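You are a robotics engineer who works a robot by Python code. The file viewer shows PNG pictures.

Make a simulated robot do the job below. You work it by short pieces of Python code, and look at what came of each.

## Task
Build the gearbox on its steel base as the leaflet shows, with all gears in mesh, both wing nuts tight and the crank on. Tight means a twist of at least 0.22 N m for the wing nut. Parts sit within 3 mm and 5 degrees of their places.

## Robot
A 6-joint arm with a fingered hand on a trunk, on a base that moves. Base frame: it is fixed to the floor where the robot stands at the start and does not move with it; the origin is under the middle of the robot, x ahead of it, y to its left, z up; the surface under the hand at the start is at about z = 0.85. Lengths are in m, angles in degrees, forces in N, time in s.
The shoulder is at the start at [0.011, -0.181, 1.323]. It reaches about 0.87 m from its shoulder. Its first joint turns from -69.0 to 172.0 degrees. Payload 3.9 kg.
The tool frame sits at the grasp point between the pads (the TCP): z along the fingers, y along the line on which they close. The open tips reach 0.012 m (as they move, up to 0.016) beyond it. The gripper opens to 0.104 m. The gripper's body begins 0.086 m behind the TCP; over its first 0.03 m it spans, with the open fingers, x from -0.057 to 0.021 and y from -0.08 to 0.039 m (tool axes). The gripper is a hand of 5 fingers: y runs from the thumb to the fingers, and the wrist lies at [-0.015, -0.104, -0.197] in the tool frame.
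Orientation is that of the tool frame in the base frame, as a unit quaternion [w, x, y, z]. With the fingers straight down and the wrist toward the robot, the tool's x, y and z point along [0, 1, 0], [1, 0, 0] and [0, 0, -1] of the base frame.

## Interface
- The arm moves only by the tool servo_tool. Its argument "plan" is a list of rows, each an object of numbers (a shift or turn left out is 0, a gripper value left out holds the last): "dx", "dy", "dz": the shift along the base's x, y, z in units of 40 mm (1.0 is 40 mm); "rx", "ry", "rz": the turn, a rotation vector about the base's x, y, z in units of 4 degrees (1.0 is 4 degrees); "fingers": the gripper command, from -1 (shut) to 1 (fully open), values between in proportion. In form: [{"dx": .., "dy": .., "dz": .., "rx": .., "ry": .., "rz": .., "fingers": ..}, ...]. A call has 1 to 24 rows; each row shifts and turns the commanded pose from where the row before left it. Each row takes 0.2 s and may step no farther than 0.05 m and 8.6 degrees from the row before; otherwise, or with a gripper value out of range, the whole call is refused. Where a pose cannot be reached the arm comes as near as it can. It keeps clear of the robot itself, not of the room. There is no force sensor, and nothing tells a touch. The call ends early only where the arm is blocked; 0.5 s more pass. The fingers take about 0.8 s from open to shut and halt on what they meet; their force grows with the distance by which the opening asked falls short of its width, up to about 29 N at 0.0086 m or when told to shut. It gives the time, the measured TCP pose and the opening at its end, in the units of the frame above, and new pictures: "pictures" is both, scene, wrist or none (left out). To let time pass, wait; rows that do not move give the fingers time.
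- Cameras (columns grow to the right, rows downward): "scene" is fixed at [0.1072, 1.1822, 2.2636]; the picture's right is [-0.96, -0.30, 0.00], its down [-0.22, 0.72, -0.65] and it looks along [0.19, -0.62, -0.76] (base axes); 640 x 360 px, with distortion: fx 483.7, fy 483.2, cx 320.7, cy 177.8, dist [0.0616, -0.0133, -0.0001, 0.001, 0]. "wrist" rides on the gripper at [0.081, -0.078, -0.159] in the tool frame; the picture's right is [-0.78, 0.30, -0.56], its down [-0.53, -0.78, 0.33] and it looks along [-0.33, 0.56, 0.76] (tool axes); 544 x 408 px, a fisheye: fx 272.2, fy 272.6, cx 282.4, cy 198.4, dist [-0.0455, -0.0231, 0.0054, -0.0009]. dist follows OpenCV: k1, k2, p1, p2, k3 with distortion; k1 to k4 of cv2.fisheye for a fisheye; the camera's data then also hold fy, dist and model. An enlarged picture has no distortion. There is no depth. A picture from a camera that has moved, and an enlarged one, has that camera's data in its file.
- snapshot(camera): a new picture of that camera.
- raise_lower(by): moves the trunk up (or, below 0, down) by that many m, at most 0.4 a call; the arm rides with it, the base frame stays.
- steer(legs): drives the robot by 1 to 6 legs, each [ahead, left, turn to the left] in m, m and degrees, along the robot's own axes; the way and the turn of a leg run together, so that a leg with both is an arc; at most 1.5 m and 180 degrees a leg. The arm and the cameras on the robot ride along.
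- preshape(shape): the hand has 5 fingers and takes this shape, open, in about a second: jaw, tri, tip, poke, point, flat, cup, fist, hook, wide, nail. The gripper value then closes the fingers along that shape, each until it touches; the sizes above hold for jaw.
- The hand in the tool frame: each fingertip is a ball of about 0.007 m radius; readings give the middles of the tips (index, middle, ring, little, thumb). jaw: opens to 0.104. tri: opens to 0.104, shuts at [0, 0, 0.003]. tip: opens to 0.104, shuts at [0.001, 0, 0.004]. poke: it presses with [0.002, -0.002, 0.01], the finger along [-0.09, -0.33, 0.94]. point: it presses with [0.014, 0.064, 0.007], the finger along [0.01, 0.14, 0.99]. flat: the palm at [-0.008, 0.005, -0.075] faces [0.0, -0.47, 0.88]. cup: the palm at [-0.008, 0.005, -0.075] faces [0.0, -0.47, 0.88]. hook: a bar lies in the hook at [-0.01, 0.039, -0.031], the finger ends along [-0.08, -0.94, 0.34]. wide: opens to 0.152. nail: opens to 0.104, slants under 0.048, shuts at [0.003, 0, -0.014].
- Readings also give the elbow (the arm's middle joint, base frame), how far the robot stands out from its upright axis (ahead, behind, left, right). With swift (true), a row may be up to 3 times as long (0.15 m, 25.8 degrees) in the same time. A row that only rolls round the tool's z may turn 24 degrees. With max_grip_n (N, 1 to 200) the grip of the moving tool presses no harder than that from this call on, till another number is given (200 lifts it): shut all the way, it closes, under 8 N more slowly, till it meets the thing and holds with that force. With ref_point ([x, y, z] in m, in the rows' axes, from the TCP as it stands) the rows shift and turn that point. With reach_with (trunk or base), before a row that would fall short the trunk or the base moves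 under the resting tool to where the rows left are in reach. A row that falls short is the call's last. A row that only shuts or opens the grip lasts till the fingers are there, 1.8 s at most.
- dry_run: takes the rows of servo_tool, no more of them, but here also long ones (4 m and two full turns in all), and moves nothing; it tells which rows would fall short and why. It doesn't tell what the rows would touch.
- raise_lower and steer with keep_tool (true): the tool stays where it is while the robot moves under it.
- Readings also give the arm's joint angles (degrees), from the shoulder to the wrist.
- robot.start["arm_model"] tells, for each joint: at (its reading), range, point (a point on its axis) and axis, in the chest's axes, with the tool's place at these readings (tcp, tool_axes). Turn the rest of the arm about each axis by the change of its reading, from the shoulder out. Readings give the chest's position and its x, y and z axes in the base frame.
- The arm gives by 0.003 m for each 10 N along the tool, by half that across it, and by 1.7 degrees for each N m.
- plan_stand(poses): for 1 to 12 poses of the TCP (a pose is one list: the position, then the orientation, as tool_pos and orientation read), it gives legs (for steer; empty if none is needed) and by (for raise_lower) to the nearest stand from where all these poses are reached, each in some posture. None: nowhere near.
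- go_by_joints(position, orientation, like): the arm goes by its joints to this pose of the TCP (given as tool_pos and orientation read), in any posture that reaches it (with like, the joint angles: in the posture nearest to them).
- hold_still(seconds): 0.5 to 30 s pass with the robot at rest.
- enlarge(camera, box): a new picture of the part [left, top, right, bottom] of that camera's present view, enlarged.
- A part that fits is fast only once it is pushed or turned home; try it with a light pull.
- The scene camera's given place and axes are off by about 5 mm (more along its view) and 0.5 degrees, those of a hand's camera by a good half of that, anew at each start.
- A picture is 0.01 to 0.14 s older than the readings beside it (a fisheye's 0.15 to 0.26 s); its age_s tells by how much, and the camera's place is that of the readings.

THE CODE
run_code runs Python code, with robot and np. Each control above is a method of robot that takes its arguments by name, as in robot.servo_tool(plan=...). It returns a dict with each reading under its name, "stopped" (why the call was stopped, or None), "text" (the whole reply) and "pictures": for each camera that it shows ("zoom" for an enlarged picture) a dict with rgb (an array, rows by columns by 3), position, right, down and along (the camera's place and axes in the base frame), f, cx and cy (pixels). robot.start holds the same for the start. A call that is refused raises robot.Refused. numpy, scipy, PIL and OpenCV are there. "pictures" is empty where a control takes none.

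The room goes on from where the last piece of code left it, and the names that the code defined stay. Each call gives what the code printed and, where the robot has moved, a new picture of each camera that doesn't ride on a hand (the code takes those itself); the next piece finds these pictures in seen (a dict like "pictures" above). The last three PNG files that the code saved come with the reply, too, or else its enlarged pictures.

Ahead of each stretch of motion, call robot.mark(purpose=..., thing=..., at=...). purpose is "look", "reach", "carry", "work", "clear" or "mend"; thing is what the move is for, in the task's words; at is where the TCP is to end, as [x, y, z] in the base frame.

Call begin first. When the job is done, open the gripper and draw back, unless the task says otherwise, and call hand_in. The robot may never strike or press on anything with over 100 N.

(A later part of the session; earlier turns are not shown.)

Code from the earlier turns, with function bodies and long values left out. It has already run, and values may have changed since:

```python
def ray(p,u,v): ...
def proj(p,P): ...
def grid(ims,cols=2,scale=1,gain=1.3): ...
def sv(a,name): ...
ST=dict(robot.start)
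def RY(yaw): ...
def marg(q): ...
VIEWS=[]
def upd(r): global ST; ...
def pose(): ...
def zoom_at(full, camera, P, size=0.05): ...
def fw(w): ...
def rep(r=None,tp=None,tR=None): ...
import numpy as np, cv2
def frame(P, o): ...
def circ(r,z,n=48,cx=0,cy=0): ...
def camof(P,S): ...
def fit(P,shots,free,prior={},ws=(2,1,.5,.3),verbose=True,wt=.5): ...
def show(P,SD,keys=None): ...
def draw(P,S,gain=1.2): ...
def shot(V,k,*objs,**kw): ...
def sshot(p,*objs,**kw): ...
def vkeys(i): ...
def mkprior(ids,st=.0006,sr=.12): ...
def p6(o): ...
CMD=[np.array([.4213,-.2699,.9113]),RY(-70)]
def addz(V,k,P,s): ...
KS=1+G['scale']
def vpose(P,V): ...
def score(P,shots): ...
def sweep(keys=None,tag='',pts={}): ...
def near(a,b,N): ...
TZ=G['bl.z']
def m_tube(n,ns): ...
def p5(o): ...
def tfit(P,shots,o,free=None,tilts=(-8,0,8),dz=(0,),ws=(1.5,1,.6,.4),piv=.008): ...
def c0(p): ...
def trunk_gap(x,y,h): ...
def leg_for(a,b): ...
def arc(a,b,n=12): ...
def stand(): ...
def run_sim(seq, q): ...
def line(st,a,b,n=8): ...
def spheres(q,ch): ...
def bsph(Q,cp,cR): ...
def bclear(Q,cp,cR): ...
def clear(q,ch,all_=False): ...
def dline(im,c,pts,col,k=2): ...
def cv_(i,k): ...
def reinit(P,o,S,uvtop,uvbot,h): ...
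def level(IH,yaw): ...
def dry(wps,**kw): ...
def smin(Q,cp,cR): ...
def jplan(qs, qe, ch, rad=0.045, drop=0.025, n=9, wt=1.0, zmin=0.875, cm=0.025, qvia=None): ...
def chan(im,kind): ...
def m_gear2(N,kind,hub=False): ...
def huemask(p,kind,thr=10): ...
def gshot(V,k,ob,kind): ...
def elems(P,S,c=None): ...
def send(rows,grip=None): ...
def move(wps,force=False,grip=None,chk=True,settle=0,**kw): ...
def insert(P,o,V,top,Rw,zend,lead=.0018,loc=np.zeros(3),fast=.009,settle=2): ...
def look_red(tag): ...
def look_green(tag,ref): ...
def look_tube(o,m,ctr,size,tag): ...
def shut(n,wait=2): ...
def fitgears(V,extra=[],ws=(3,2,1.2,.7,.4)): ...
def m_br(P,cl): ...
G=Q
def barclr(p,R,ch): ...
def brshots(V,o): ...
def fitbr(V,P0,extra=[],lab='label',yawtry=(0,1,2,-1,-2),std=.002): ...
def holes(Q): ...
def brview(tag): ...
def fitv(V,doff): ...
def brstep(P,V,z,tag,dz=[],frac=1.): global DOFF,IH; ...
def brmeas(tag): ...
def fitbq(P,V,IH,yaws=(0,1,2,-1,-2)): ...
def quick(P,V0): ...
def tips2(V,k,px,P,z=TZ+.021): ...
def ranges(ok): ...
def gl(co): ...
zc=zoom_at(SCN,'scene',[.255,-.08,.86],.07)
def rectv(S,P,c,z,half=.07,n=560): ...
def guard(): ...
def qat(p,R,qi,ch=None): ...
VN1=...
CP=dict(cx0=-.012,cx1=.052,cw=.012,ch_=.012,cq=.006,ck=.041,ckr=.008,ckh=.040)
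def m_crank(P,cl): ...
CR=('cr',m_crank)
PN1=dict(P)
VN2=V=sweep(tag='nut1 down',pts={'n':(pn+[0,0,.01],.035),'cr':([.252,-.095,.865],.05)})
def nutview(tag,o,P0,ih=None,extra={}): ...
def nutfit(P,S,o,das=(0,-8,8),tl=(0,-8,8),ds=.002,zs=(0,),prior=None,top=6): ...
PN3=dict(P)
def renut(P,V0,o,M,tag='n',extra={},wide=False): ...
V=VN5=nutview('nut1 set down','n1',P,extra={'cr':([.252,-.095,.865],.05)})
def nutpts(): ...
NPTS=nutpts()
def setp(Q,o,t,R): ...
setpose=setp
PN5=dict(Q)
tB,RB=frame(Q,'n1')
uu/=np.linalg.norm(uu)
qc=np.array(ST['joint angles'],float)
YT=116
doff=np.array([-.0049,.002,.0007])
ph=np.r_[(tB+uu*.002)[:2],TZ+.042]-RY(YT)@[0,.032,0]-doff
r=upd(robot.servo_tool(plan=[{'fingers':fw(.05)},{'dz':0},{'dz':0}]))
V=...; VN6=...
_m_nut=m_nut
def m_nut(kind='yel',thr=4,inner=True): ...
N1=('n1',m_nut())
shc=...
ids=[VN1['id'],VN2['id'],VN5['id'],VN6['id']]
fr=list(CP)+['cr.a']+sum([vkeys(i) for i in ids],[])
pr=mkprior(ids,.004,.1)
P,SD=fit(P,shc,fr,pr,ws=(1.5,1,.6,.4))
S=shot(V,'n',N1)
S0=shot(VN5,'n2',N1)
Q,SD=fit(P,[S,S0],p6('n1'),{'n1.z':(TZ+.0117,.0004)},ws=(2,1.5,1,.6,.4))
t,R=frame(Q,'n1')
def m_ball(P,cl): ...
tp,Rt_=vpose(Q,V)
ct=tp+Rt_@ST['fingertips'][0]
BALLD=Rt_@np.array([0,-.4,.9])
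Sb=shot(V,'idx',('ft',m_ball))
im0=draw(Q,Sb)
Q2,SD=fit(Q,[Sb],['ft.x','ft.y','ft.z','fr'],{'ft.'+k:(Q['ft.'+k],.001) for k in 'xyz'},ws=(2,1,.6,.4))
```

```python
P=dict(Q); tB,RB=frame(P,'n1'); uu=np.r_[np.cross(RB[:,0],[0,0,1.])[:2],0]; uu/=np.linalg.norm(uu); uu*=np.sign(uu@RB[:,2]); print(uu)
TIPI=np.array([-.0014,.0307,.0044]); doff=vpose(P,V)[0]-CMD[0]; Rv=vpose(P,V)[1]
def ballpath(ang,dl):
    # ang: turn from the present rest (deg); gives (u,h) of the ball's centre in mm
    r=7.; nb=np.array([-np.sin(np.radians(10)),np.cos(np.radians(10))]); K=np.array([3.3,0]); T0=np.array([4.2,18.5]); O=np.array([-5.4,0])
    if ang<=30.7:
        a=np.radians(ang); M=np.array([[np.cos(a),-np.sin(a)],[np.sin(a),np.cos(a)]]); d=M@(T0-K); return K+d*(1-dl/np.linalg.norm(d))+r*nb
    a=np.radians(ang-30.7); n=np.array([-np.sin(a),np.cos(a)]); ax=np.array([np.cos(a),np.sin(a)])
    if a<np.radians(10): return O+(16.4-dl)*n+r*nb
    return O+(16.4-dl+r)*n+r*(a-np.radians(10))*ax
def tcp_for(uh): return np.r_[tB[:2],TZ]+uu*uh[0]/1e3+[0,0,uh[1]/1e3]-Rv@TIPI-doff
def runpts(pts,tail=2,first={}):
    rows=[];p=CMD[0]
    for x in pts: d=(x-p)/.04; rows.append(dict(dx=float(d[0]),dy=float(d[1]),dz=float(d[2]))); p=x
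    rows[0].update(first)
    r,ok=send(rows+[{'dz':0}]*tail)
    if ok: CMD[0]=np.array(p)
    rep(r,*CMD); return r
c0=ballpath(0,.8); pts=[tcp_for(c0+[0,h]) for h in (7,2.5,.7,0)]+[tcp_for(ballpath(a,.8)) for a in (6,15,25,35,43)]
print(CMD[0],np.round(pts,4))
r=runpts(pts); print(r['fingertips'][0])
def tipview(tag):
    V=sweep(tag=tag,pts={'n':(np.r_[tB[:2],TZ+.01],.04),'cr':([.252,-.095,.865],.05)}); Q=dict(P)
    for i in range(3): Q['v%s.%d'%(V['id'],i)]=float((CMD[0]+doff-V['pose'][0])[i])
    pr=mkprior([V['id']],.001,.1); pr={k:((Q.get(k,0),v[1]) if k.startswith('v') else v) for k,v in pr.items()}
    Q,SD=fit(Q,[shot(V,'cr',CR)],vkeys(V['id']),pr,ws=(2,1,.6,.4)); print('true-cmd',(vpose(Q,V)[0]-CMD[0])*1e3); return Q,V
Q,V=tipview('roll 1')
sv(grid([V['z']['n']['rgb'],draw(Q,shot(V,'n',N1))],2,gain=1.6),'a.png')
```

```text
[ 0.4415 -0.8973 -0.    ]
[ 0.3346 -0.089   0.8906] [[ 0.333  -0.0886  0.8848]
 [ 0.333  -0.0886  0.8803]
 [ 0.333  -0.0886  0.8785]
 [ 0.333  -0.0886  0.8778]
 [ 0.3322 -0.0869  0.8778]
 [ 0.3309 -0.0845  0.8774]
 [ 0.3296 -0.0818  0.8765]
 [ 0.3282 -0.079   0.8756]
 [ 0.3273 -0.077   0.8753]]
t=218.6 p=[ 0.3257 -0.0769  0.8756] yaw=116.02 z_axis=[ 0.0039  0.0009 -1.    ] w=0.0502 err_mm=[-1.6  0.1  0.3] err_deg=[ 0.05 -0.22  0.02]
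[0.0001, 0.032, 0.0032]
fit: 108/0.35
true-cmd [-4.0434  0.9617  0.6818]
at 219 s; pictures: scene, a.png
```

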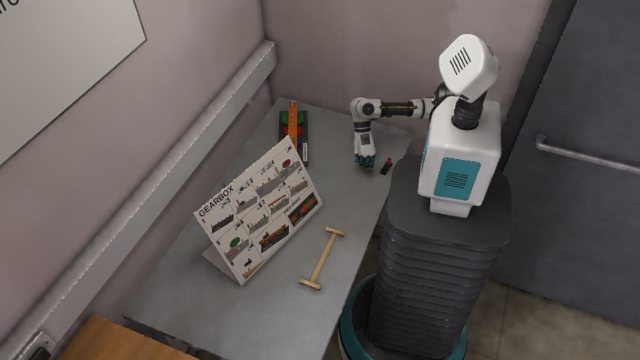

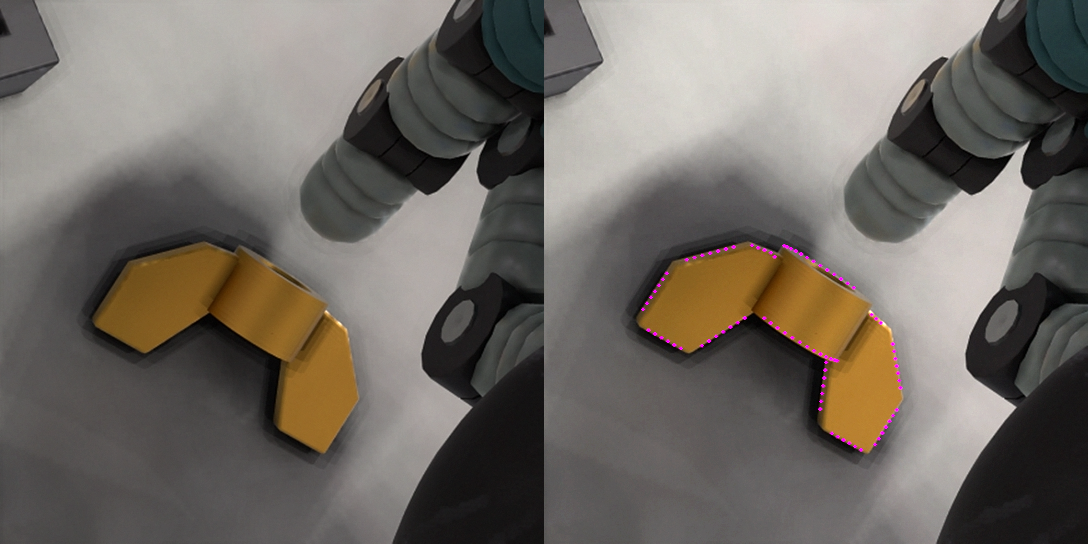

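```python
P=Q; doff=vpose(P,V)[0]-CMD[0]; TIPI=np.array([-.0007,.0298,.003])
dl=.9
c0=ballpath(0,dl); pts=[tcp_for(c0+[-7,3]),tcp_for(c0+[-1,3.5]),tcp_for(c0+[0,1.5]),tcp_for(c0),tcp_for(c0)]+[tcp_for(ballpath(a,dl)) for a in (6,15,25,35,43)]
print(CMD[0],np.round(pts,4))
r=runpts(pts); print(r['fingertips'][0])
Q,V=tipview('roll 2')
sv(grid([V['z']['n']['rgb'],draw(Q,shot(V,'n',N1))],2,gain=1.6),'a.png')
```

```text
[ 0.3273 -0.077   0.8753] [[ 0.3303 -0.0811  0.8789]
 [ 0.333  -0.0865  0.8794]
 [ 0.3334 -0.0874  0.8774]
 [ 0.3334 -0.0874  0.8759]
 [ 0.3334 -0.0874  0.8759]
 [ 0.3326 -0.0857  0.8759]
 [ 0.3314 -0.0833  0.8756]
 [ 0.3301 -0.0807  0.8747]
 [ 0.3287 -0.0778  0.8738]
 [ 0.3278 -0.0759  0.8735]]
t=221.2 p=[ 0.3264 -0.0755  0.8744] yaw=116.02 z_axis=[ 0.0058  0.0014 -1.    ] w=0.0502 err_mm=[-1.4  0.4  0.9] err_deg=[ 0.08 -0.34  0.02]
[0.0001, 0.032, 0.0032]
fit: 120/0.30
true-cmd [-4.2674  0.2501  0.5926]
at 221 s; pictures: scene, a.png
```

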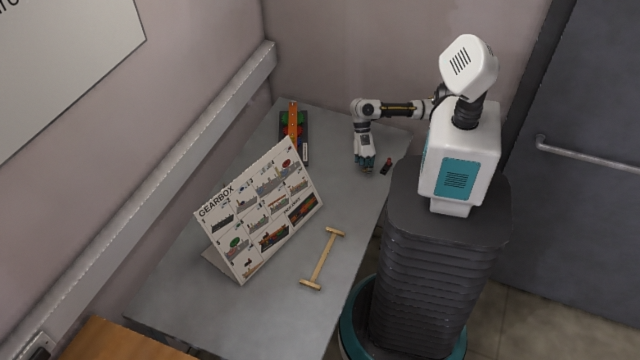

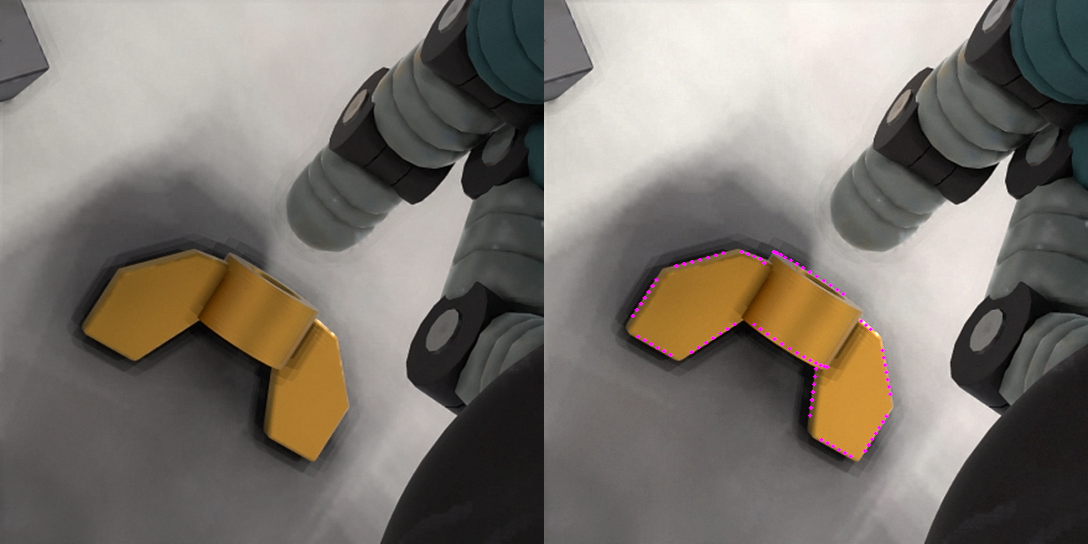

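```python
P=Q; SCN=seen['scene']; tp,Rv=vpose(P,V); ct=tp+Rv@TIPI
zs_=zoom_at(SCN,'scene',ct+[0,0,-.008],.03); Ss=sshot(zs_,N1)
P.update({'ft.x':ct[0],'ft.y':ct[1],'ft.z':ct[2],'ft.a':0,'fr':.007})
def m_ball2(P,cl):
    e=m_ball(P,cl)[0]; e.pop('vis'); return [e]
Ss=sshot(zs_,N1,('ft',m_ball2)); Sw=shot(V,'n',N1,('ft',m_ball2))
Q2,SD=fit(P,[shot(V,'n',N1)],p6('n1'),{'n1.z':(TZ+.0115,.0004)},ws=(1.5,1,.6,.4)); print(frame(Q2,'n1'),frame(P,'n1'))
up_=lambda im:cv2.resize(im,None,fx=1.5,fy=1.5,interpolation=cv2.INTER_CUBIC)
sv(grid([up_(draw(P,Ss)),up_(zs_['rgb']),draw(P,Sw)],2,gain=1.5),'a.png')
```

```text
fit: 64/0.39
(array([ 0.3158, -0.0572,  0.8608]), array([[-0.8991, -0.2206,  0.378 ],
       [-0.4367,  0.5102, -0.7409],
       [-0.0294, -0.8313, -0.5551]])) (array([ 0.3157, -0.0567,  0.8606]), array([[-0.8971, -0.2215,  0.3824],
       [-0.4414,  0.4924, -0.7502],
       [-0.0221, -0.8417, -0.5394]]))
at 221 s; pictures: a.png
```

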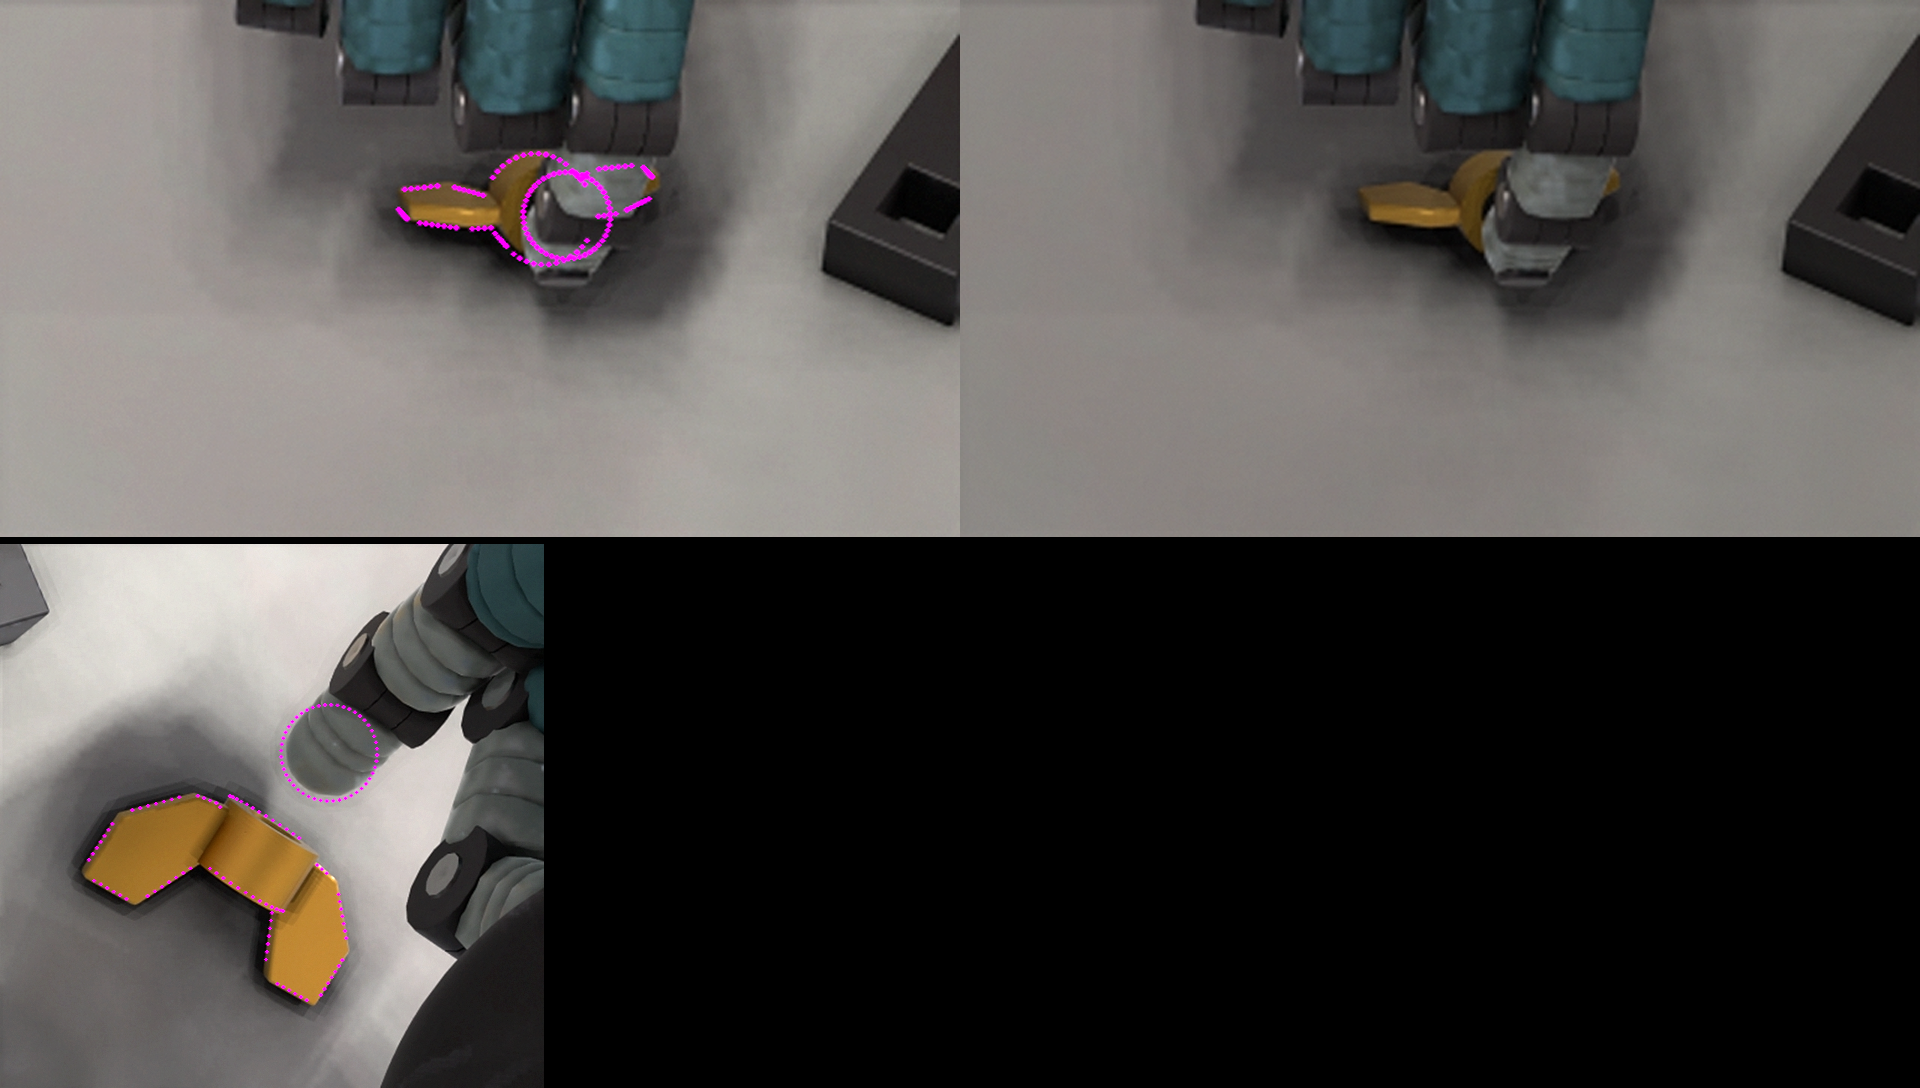

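```python
for k in p6('n1'): P[k]=Q2[k]
tB=frame(P,'n1')[0]; doff=vpose(P,V)[0]-CMD[0]
c0=ballpath(0,dl)+[1.5,0]; pts=[tcp_for(c0+[-8,4]),tcp_for(c0+[-1,4.5]),tcp_for(c0+[0,2]),tcp_for(c0),tcp_for(c0),tcp_for(c0+[-2,0]),tcp_for(c0+[-4,-.1])]
r=runpts(pts); print(r['fingertips'][0])
def rollview(tag):
    Q,V=tipview(tag); tp,Rv=vpose(Q,V); ct=tp+Rv@TIPI; Q.update({'ft.x':ct[0],'ft.y':ct[1],'ft.z':ct[2]})
    zs_=zoom_at(robot.snapshot(camera='scene')['pictures']['scene'],'scene',ct+[0,0,-.008],.03)
    d=ct-np.r_[tB[:2],TZ]; print('ball u,h',d@uu*1e3,d[2]*1e3)
    sv(grid([V['z']['n']['rgb'],draw(Q,shot(V,'n',N1,('ft',m_ball2))),up_(zs_['rgb'])],2,gain=1.5),'a.png'); return Q,V
Q,V=rollview('roll 3')
```

```text
t=223.2 p=[ 0.3319 -0.0844  0.8763] yaw=116.02 z_axis=[ 0.0054  0.0033 -1.    ] w=0.0501 err_mm=[-0.7  0.5  0.3] err_deg=[ 0.19 -0.31  0.02]
[0.0001, 0.032, 0.0032]
fit: 113/0.32
true-cmd [-4.6749 -0.1839  0.6047]
ball u,h 0.651082476771834 24.400236595159775
at 223 s; pictures: scene, a.png
```

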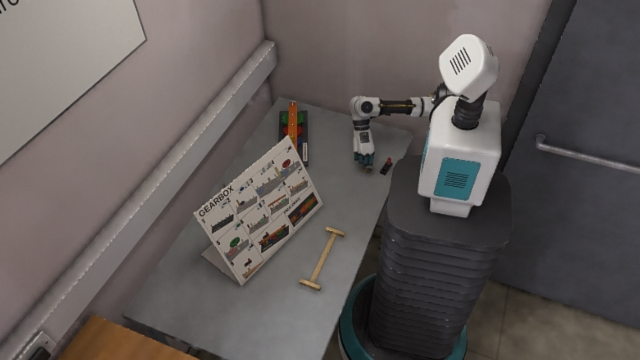

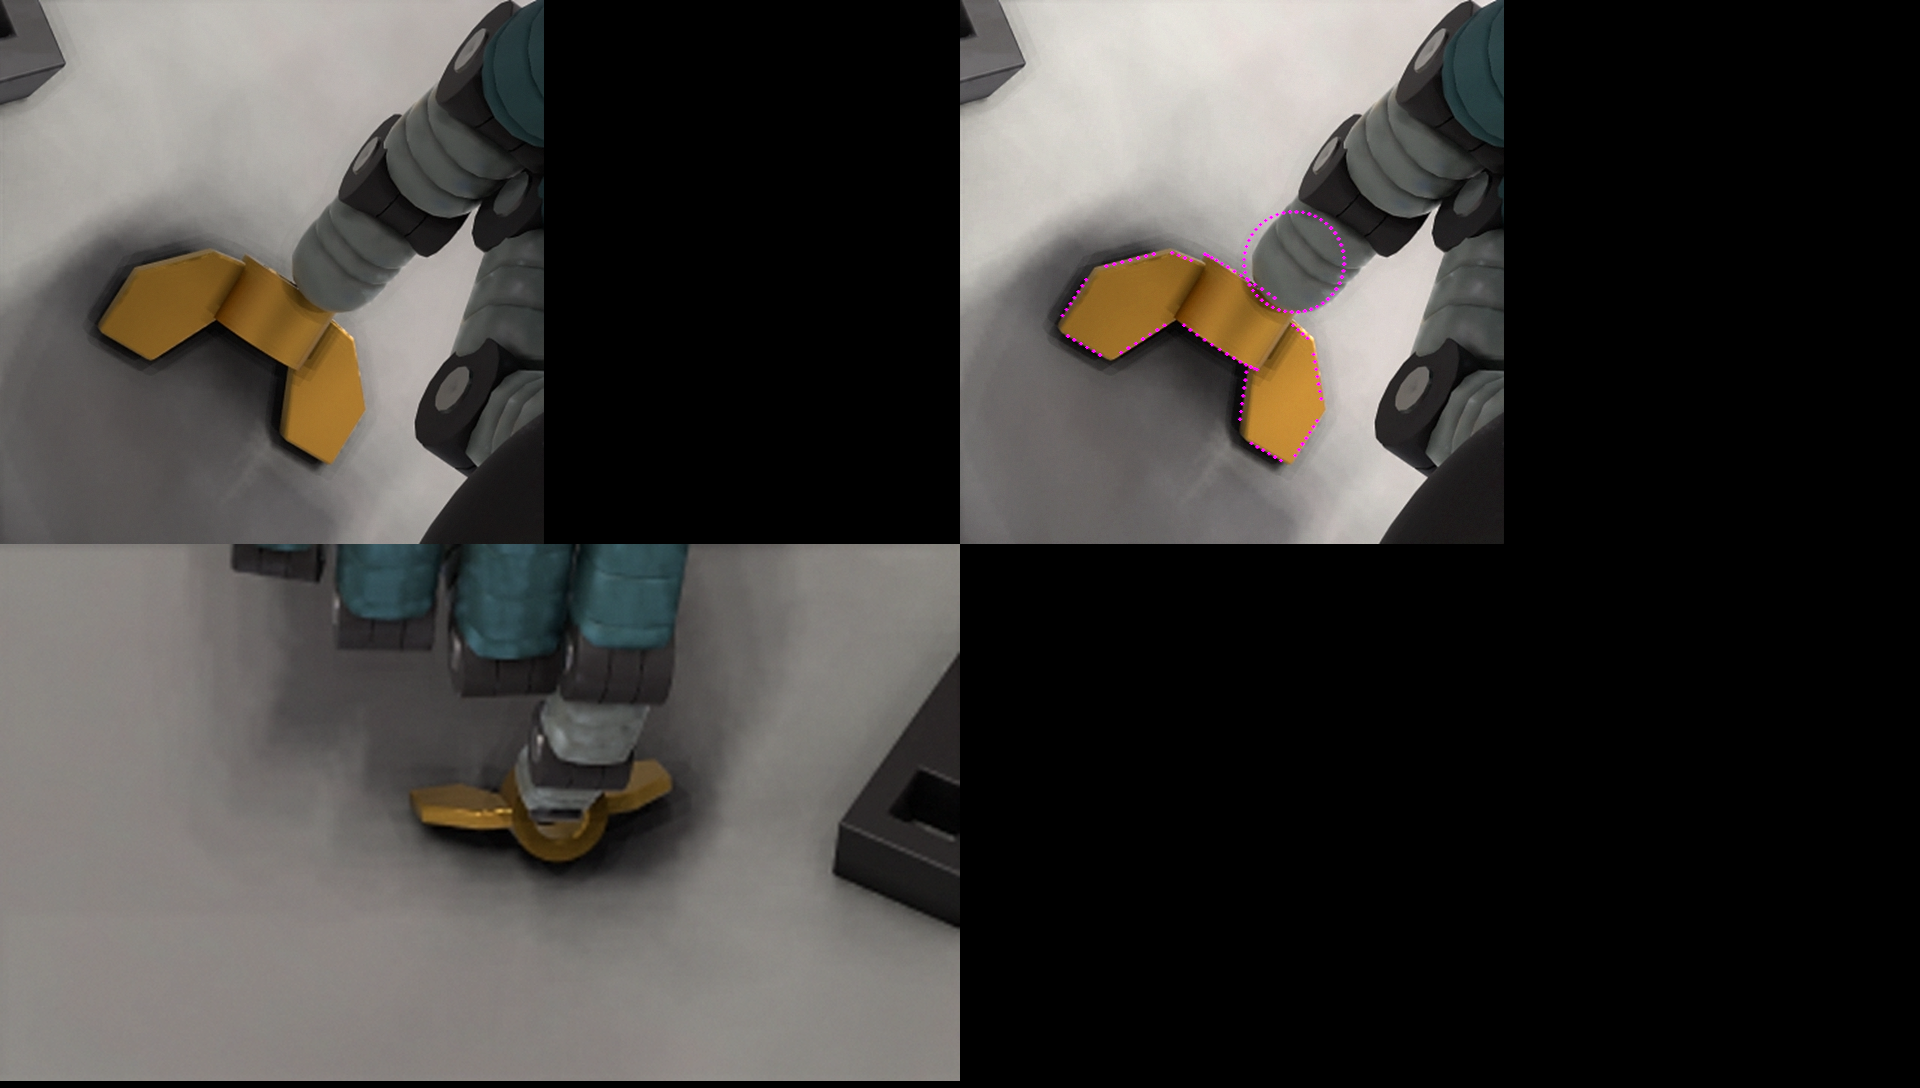

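```python
def rollfit(Q,V):
    S=shot(V,'n',N1); Ss=sshot(zoom_at(robot.snapshot(camera='scene')['pictures']['scene'],'scene',np.r_[tB[:2],TZ+.01],.03),N1)
    Q2,SD=fit(Q,[S],p6('n1'),{'n1.z':(Q['n1.z'],.001)},ws=(1.5,1,.6,.4)); t,R=frame(Q2,'n1'); print('nut',np.round(t,4),'elev',np.degrees(np.arcsin(R[2,2])),'roll',np.degrees(np.arcsin(R[2,0])),'low',((NPTS@R.T+t)[:,2].min()-TZ)*1e3)
    tp,Rv=vpose(Q,V); addz(V,'idx',tp+Rv@TIPI,.014); Sb=shot(V,'idx',('ft',m_ball)); Q2['fr']=.0066
    Q3,SD=fit(Q2,[Sb],['ft.x','ft.y','ft.z'],{'ft.'+k:(Q['ft.'+k],.0007) for k in 'xyz'},ws=(1.5,1,.6,.4)); print('tip in tool',Rv.T@(frame(Q3,'ft')[0]-tp)*1e3)
    sv(grid([draw(Q3,S),draw(Q3,Sb),draw(Q3,Ss)],3,gain=1.5),'a.png'); return Q2
Q2=rollfit(Q,V)
```

```text
fit: 63/0.17
nut [ 0.3159 -0.0571  0.8609] elev -34.179513723621156 roll -2.1921312823230634 low -1.6452230070858054
fit: 16/0.36
tip in tool [-1.461 29.669  2.728]
at 223 s; pictures: a.png
```

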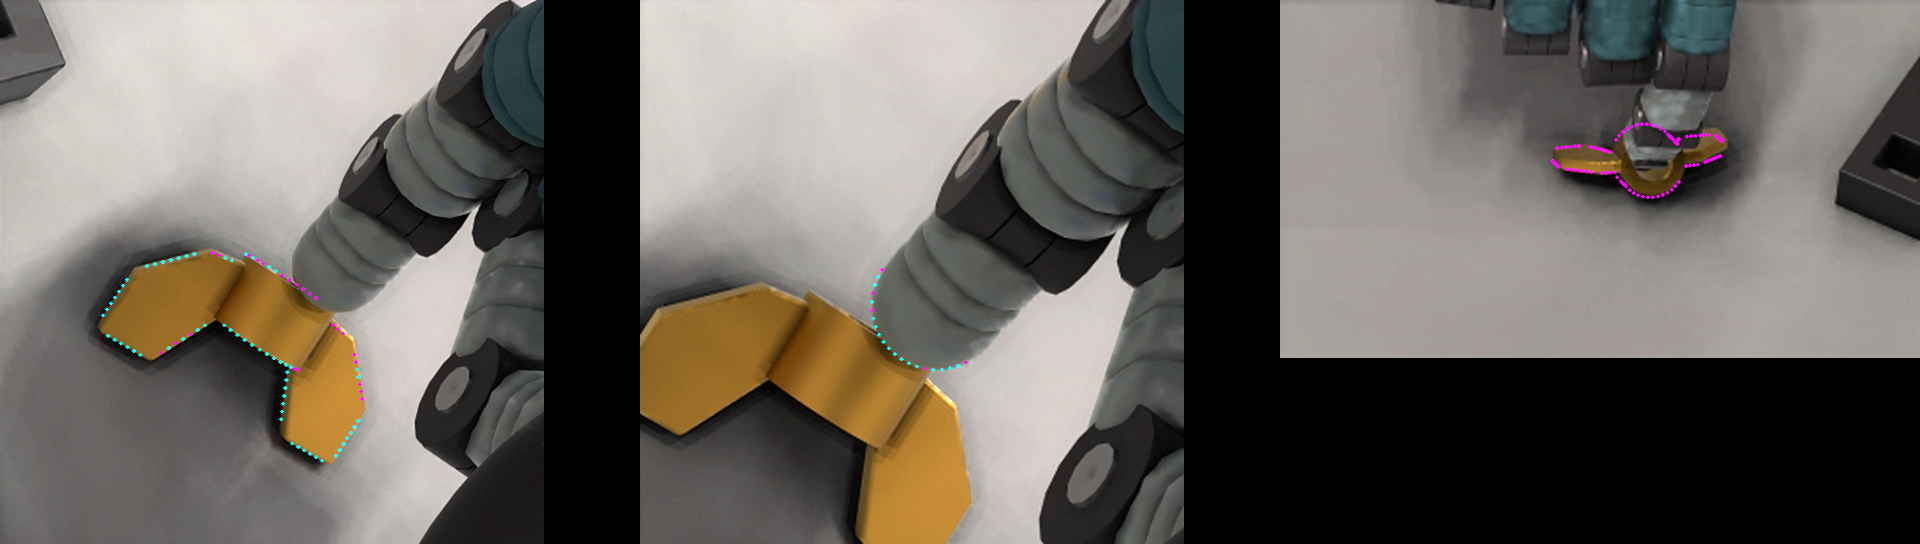

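```python
SCN=robot.snapshot(camera='scene')['pictures']['scene']; tp,Rv=vpose(Q,V)
zs_=zoom_at(SCN,'scene',tp+Rv@(TIPI+[0,.002,-.004]),.022); Ss=sshot(zs_,N1)
Qs,SD=fit(Q2,[Ss],['sc0','sc1','sc2'],{k:(Q2[k],.002) for k in ['sc0','sc1','sc2']},ws=(1.5,1,.6)); print([round((Qs[k]-Q2[k])*1e3,2) for k in ['sc0','sc1','sc2']])
addz(V,'fin',tp+Rv@(TIPI+[0,.004,-.008]),.02)
big=lambda im,s:cv2.resize(im,None,fx=s,fy=s,interpolation=cv2.INTER_CUBIC)
a_=big(zs_['rgb'][60:300,200:440],4); b_=big(V['z']['fin']['rgb'],960/544)
sv(grid([a_,b_],2,gain=1.7),'a.png')
```

```text
fit: 27/0.44
[np.float64(0.31), np.float64(0.48), np.float64(-0.23)]
at 223 s; pictures: a.png
```

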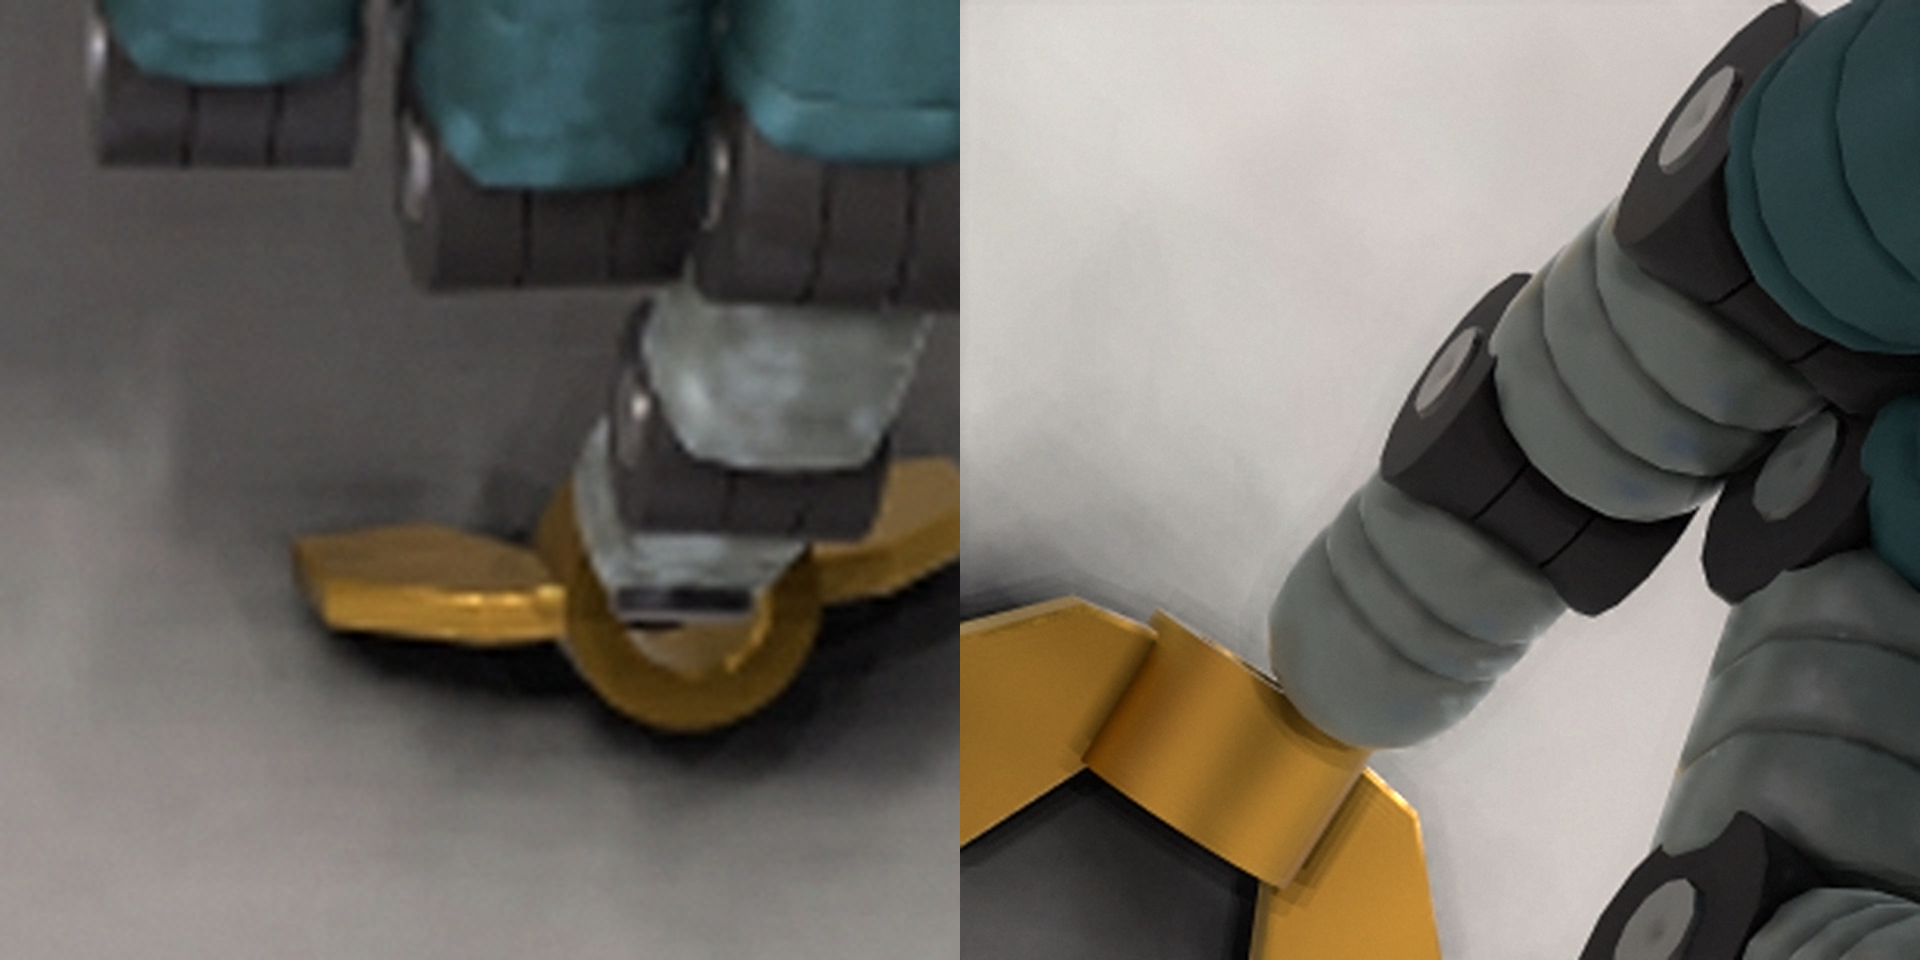

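```python
cs_=camof(Qs,Ss); cw_=camof(Qs,shot(V,'fin'))
def tray(c,u,v):
    d=ray(c,u,v); d=d[1] if isinstance(d,tuple) else d
    return Rv.T@(c['position']-tp),Rv.T@np.ravel(d)
def sp(x,y): return tray(cs_,200+(x+.5)/4-.5,60+(y+.5)/4-.5)
def wp(x,y): return tray(cw_,(x-960+.5)*544/960-.5,(y+.5)*544/960-.5)
def yz(A,B):
    s=np.linalg.solve(np.c_[A[1][1:],-B[1][1:]],(B[0]-A[0])[1:]); return (A[0]+s[0]*A[1])*1e3,(B[0]+s[1]*B[1])*1e3
print('DIP',yz(sp(638,410),wp(1447,372))); print('PIP',yz(sp(716,180),wp(1697,120)))
print('ball',yz(sp(690,480),wp(1385,632)),' left edge',yz(sp(574,480),wp(1385,632)))
for y in (440,460,500,520): print(y,yz(sp(690,y),wp(1385,632)))
print('nail',sp(685,620))
t,R=frame(Q2,'n1'); Tn=t+R@[0,0,0]+KS*G['nro']*np.cross(R[:,0],R[:,2])*np.sign(np.cross(R[:,0],R[:,2])[2]); print('T in tool',Rv.T@(Tn-tp)*1e3)
```

```text
DIP (array([ -8.4854,  37.9191, -11.023 ]), array([  7.0244,  37.9191, -11.023 ]))
PIP (array([ -6.4093,  41.9623, -35.6216]), array([ 10.4373,  41.9623, -35.6216]))
ball (array([-2.543 , 30.7922,  4.0717]), array([-2.2783, 30.7922,  4.0717]))  left edge (array([-9.7748, 30.3422,  3.3686]), array([-1.9243, 30.3422,  3.3686]))
440 (array([-2.4066, 29.4227,  1.9316]), array([-1.2009, 29.4227,  1.9316]))
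460 (array([-2.4748, 30.1073,  3.0015]), array([-1.7395, 30.1073,  3.0015]))
500 (array([-2.6113, 31.4773,  5.1424]), array([-2.8172, 31.4773,  5.1424]))
520 (array([-2.6796, 32.1627,  6.2135]), array([-3.3564, 32.1627,  6.2135]))
nail (array([-0.3719,  1.2395, -1.3748]), array([ 0.1968, -0.6429,  0.7403]))
T in tool [-1.024  25.83    9.0141]
at 223 s; pictures: none, as the robot has not moved
```

```python
def toolwarp(V,k,cen,half=.016,n=480):
    p=V['z'][k]; tp,R=V['pose']; c=dict(p); c['position']=np.array(p['position'])
    cp=R.T@(np.array(p['position'])-tp); d=np.array(cen)-cp; d/=np.linalg.norm(d); a=np.array([-1.,0,0]); a-=d*(a@d); a/=np.linalg.norm(a); b=np.cross(d,a)
    g=(np.arange(n)-n/2+.5)/n*2*half; X,Y=np.meshgrid(g,g); W=(np.array(cen)+X.ravel()[:,None]*a+Y.ravel()[:,None]*b)@R.T+tp
    uv=proj(p,W).astype(np.float32).reshape(n,n,2); im=cv2.remap(p['rgb'],uv[...,0],uv[...,1],cv2.INTER_CUBIC)
    for i in range(0,n,60): im[i,::3]=(0,255,255); im[::3,i]=(0,255,255)
    return im
vs_=[v for v in VIEWS if v['tag'] in('over tipped','roll 1','roll 2','roll 3')]
ims=[toolwarp(v,'idx' if v['tag']=='over tipped' else 'n',[-.002,.031,.002]) for v in vs_]
sv(grid(ims,4,gain=1.7),'a.png')
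```

```text
at 223 s; pictures: a.png
```

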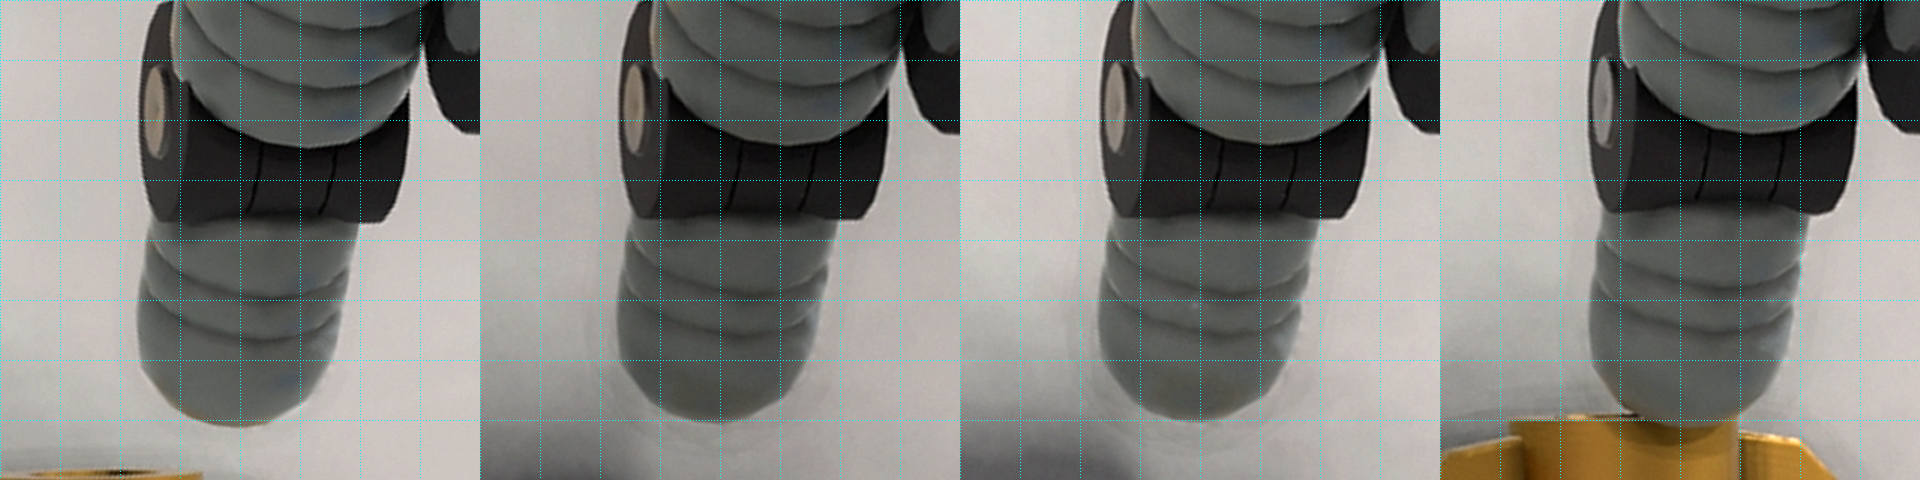

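```python
P=dict(Q2); doff=vpose(P,V)[0]-CMD[0]; Rv=vpose(P,V)[1]; tB=frame(P,'n1')[0]
TIPT=np.array([-.0020,-.0330,.0037]); RTH=7.8
def thumbpath(th,dl,r=RTH,e0=33.):
    K=np.array([2.7,0]); O=K-[8.7,0]; al=np.radians(th-e0); n=np.array([-np.sin(al),np.cos(al)]); a=np.array([np.cos(al),np.sin(al)])
    T=(K-8.7*a+16.4*n) if th<e0 else O+16.4*n
    s=r*np.radians(th)-.5
    if s<=8.7: return T+s*a+(r-dl)*n
    ac=(8.7+.5)/r-np.radians(e0); nc=np.array([-np.sin(ac),np.cos(ac)]); e=T+8.7*a; d=(e-O)/np.linalg.norm(e-O)
    return e+r*nc-dl*d
def tcpT(uh): return np.r_[tB[:2],TZ]+uu*uh[0]/1e3+[0,0,uh[1]/1e3]-Rv@TIPT-doff
for th in (0,15,33,50,65,80,95,105): 
    p=tcpT(thumbpath(th,1)); q,e,c=qat(p,CMD[1],np.array(ST['joint angles'],float)); print(th,np.round(thumbpath(th,1),1),np.round(p,3),np.round(q),round(e,4),c)
```

```text
0 [ 7.6 24.5] [ 0.308 -0.035  0.877] [ -14.   38.    0.  124.   76. -101.  -82.] 0.0 (0.082, 'wall:elbow')
15 [ 3.1 24.3] [ 0.306 -0.031  0.877] [ -14.   37.    0.  125.   75. -101.  -82.] 0.0 (0.086, 'wall:elbow')
33 [-2.  23.2] [ 0.303 -0.026  0.876] [ -14.   36.    0.  125.   74. -102.  -82.] 0.0 (0.092, 'wall:elbow')
50 [-6.8 24. ] [ 0.301 -0.022  0.876] [ -14.   35.    0.  126.   73. -103.  -81.] 0.0 (0.096, 'wall:elbow')
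65 [-11.2  24.1] [ 0.299 -0.018  0.877] [ -15.   34.    0.  127.   72. -103.  -81.] 0.0 (0.101, 'wall:elbow')
80 [-16.2  23. ] [ 0.297 -0.014  0.875] [ -15.   33.    0.  127.   71. -104.  -81.] 0.0 (0.107, 'wall:elbow')
95 [-20.3  21. ] [ 0.295 -0.01   0.873] [ -15.   31.    0.  127.   70. -105.  -81.] 0.0 (0.114, 'wall:elbow')
105 [-22.6  19. ] [ 0.294 -0.008  0.871] [ -15.   30.    0.  127.   69. -105.  -81.] 0.0 (0.118, 'wall:elbow')
at 223 s; pictures: none, as the robot has not moved
```

```python
dl=1.5; c0=thumbpath(0,dl); pa=tcpT(c0+[4,6]); pc=CMD[0].copy()
pts=[pc+(pa-pc)*np.array([f,f,0])+[0,0,h] for f,h in ((.08,.004),(.35,.006),(.7,.006),(.93,.0065))]+[pa,tcpT(c0+[1.3,2]),tcpT(c0),tcpT(c0)]+[tcpT(thumbpath(a,dl)) for a in (8,20,33,45)]
print(np.round(pts,4))
r=runpts(pts); print(r['fingertips'][4])
Q,V=tipview('roll 4'); 
zs_=zoom_at(robot.snapshot(camera='scene')['pictures']['scene'],'scene',np.r_[tB[:2],TZ+.01],.035)
sv(grid([V['z']['n']['rgb'],draw(Q,shot(V,'n',N1)),zs_['rgb']],3,gain=1.6),'a.png')
```

```text
[[ 0.3308 -0.0812  0.88  ]
 [ 0.3245 -0.0686  0.882 ]
 [ 0.3163 -0.0523  0.882 ]
 [ 0.3109 -0.0416  0.8825]
 [ 0.3093 -0.0383  0.8825]
 [ 0.3081 -0.0359  0.8785]
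 [ 0.3075 -0.0347  0.8765]
 [ 0.3075 -0.0347  0.8765]
 [ 0.3065 -0.0326  0.8764]
 [ 0.305  -0.0295  0.876 ]
 [ 0.3034 -0.0264  0.8751]
 [ 0.302  -0.0235  0.8758]]
t=226.5 p=[ 0.301  -0.0239  0.8783] yaw=115.88 z_axis=[ 0.0087 -0.0021 -1.    ] w=0.0523 err_mm=[-1.  -0.4  2.5] err_deg=[-0.12 -0.5  -0.12]
[-0.0006, -0.0351, 0.0045]
fit: 118/0.32
true-cmd [-5.0297  0.2888  1.5613]
at 227 s; pictures: scene, a.png
```

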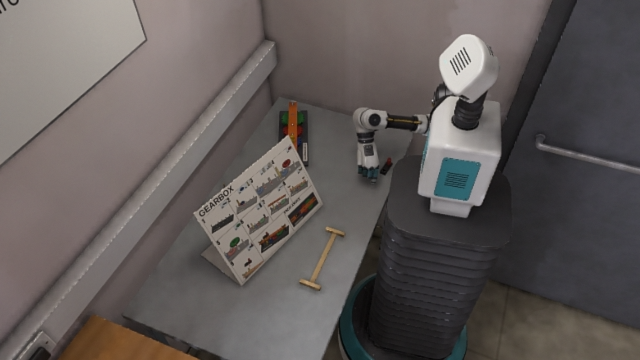

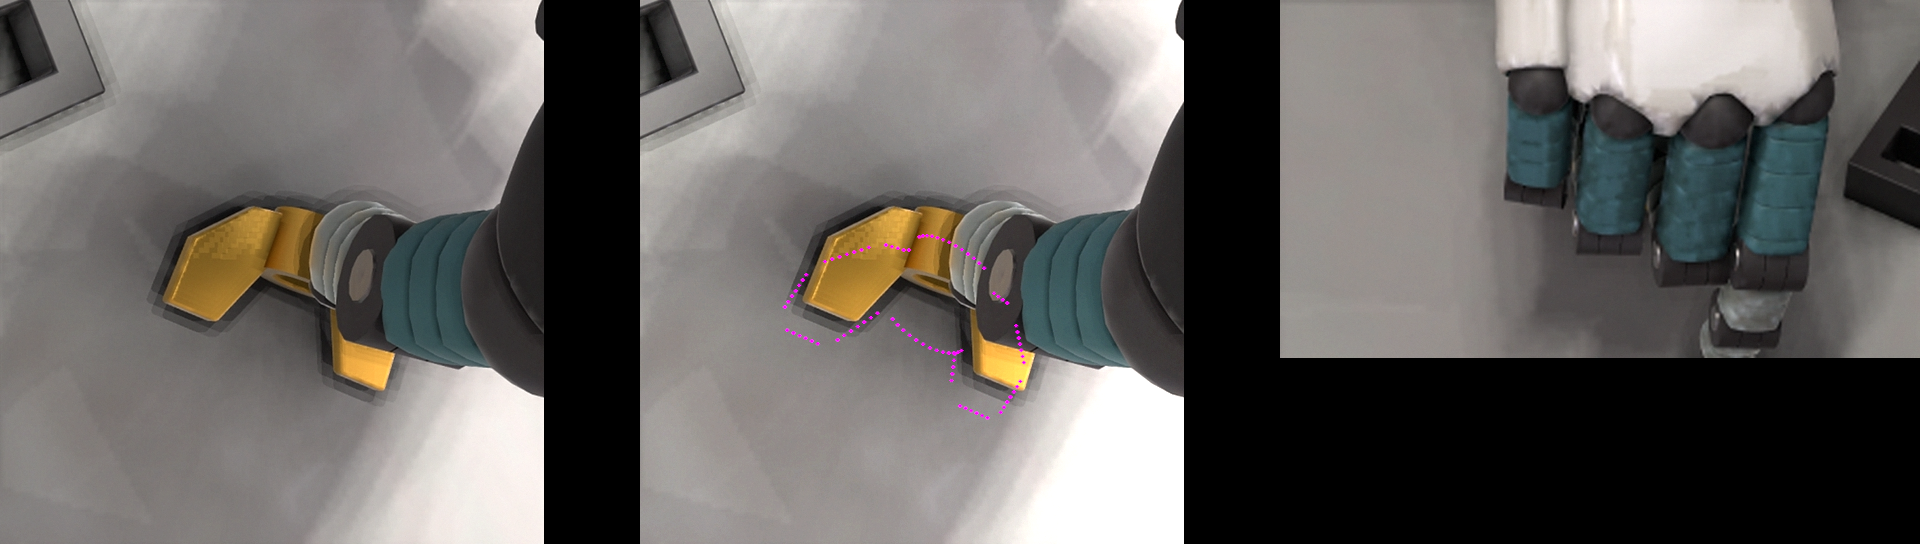

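```python
def rollpose(th,du=0,e0=33.):
    K=np.array([2.7,0]); O=K-[8.7,0]; al=np.radians(th-e0); n=np.array([-np.sin(al),np.cos(al)]); a=np.array([np.cos(al),np.sin(al)])
    B=(K-8.7*a+8.2*n) if th<e0 else O+8.2*n
    zz=uu*a[0]+[0,0,a[1]]; xx=np.cross(uu,[0,0,1.]); return np.r_[tB[:2],TZ]+uu*(B[0]+du)/1e3+[0,0,B[1]/1e3],np.c_[xx,np.cross(zz,xx),zz]
def rollsearch(Q,V,ths,dus=(-3,0,3)):
    S=shot(V,'n',N1); best=[]
    for th in ths:
        for du in dus:
            Q1=dict(Q); setpose(Q1,'n1',*rollpose(th,du))
            try: Q1,SD=fit(Q1,[S],p6('n1'),{'n1.z':(Q1['n1.z'],.001)},ws=(2,1,.5),verbose=False)
            except Exception: continue
            best.append((score(Q1,[S]),Q1))
    best.sort(key=lambda b:-b[0]); Q1=best[0][1]; score(Q1,[S]); t,R=frame(Q1,'n1'); d=t-np.r_[tB[:2],TZ]
    print([b[0] for b in best[:5]],'B u,lat,h',d@uu*1e3,d@np.cross(uu,[0,0,1.])*1e3,d[2]*1e3,'elev',np.degrees(np.arcsin(R[2,2])),'roll',np.degrees(np.arcsin(R[2,0])),'dir',np.degrees(np.arctan2(R[1,0],R[0,0])),'low',((NPTS@R.T+t)[:,2].min()-TZ)*1e3)
    return Q1,S
Q2,S=rollsearch(Q,V,(25,33,42,50))
tp,Rv2=vpose(Q,V); d=tp+Rv2@(TIPT+np.array(ST['fingertips'][4])-[-.0006,-.032,.0029])-np.r_[tB[:2],TZ]; print('thumb u,h',d@uu*1e3,d[2]*1e3)
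sv(grid([draw(Q2,S)],1,gain=1.4),'a.png')
```

```text
[np.int64(42), np.int64(40), np.int64(29), np.int64(28), np.int64(26)] B u,lat,h -7.291620941357977 0.9565206718040108 8.118877182833884 elev 2.864431423083707 roll 1.873697427758243 dir -152.41990267842365 low -0.059714868685278866
thumb u,h -2.665044948067013 22.961102736089643
at 227 s; pictures: a.png
```

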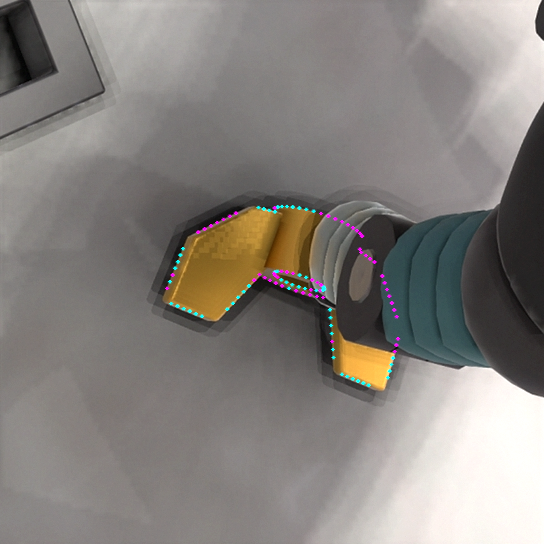

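```python
P=dict(Q2); doff=np.array([-.0048,.0002,.0006])
pts=[tcpT(np.array(c)) for c in [(-7,24.3),(-9.2,24.6),(-12,24.6),(-15,24.2),(-18,23.2),(-21,21.8)]]
print(CMD[0],np.round(pts,4))
r=runpts(pts); print(r['fingertips'][4])
Q,V=tipview('roll 5')
sv(grid([V['z']['n']['rgb']],1,gain=1.5),'a.png')
```

```text
[ 0.302  -0.0235  0.8758] [[ 0.3013 -0.0223  0.8767]
 [ 0.3004 -0.0203  0.877 ]
 [ 0.2991 -0.0178  0.877 ]
 [ 0.2978 -0.0151  0.8766]
 [ 0.2965 -0.0124  0.8756]
 [ 0.2952 -0.0097  0.8742]]
t=228.3 p=[ 0.2947 -0.0091  0.8748] yaw=115.88 z_axis=[ 0.0034  0.0028 -1.    ] w=0.0501 err_mm=[-0.5  0.6  0.6] err_deg=[ 0.16 -0.2  -0.12]
[-0.0005, -0.0333, 0.0031]
fit: 85/0.31
true-cmd [-5.2514  0.5014  0.1904]
at 228 s; pictures: scene, a.png
```

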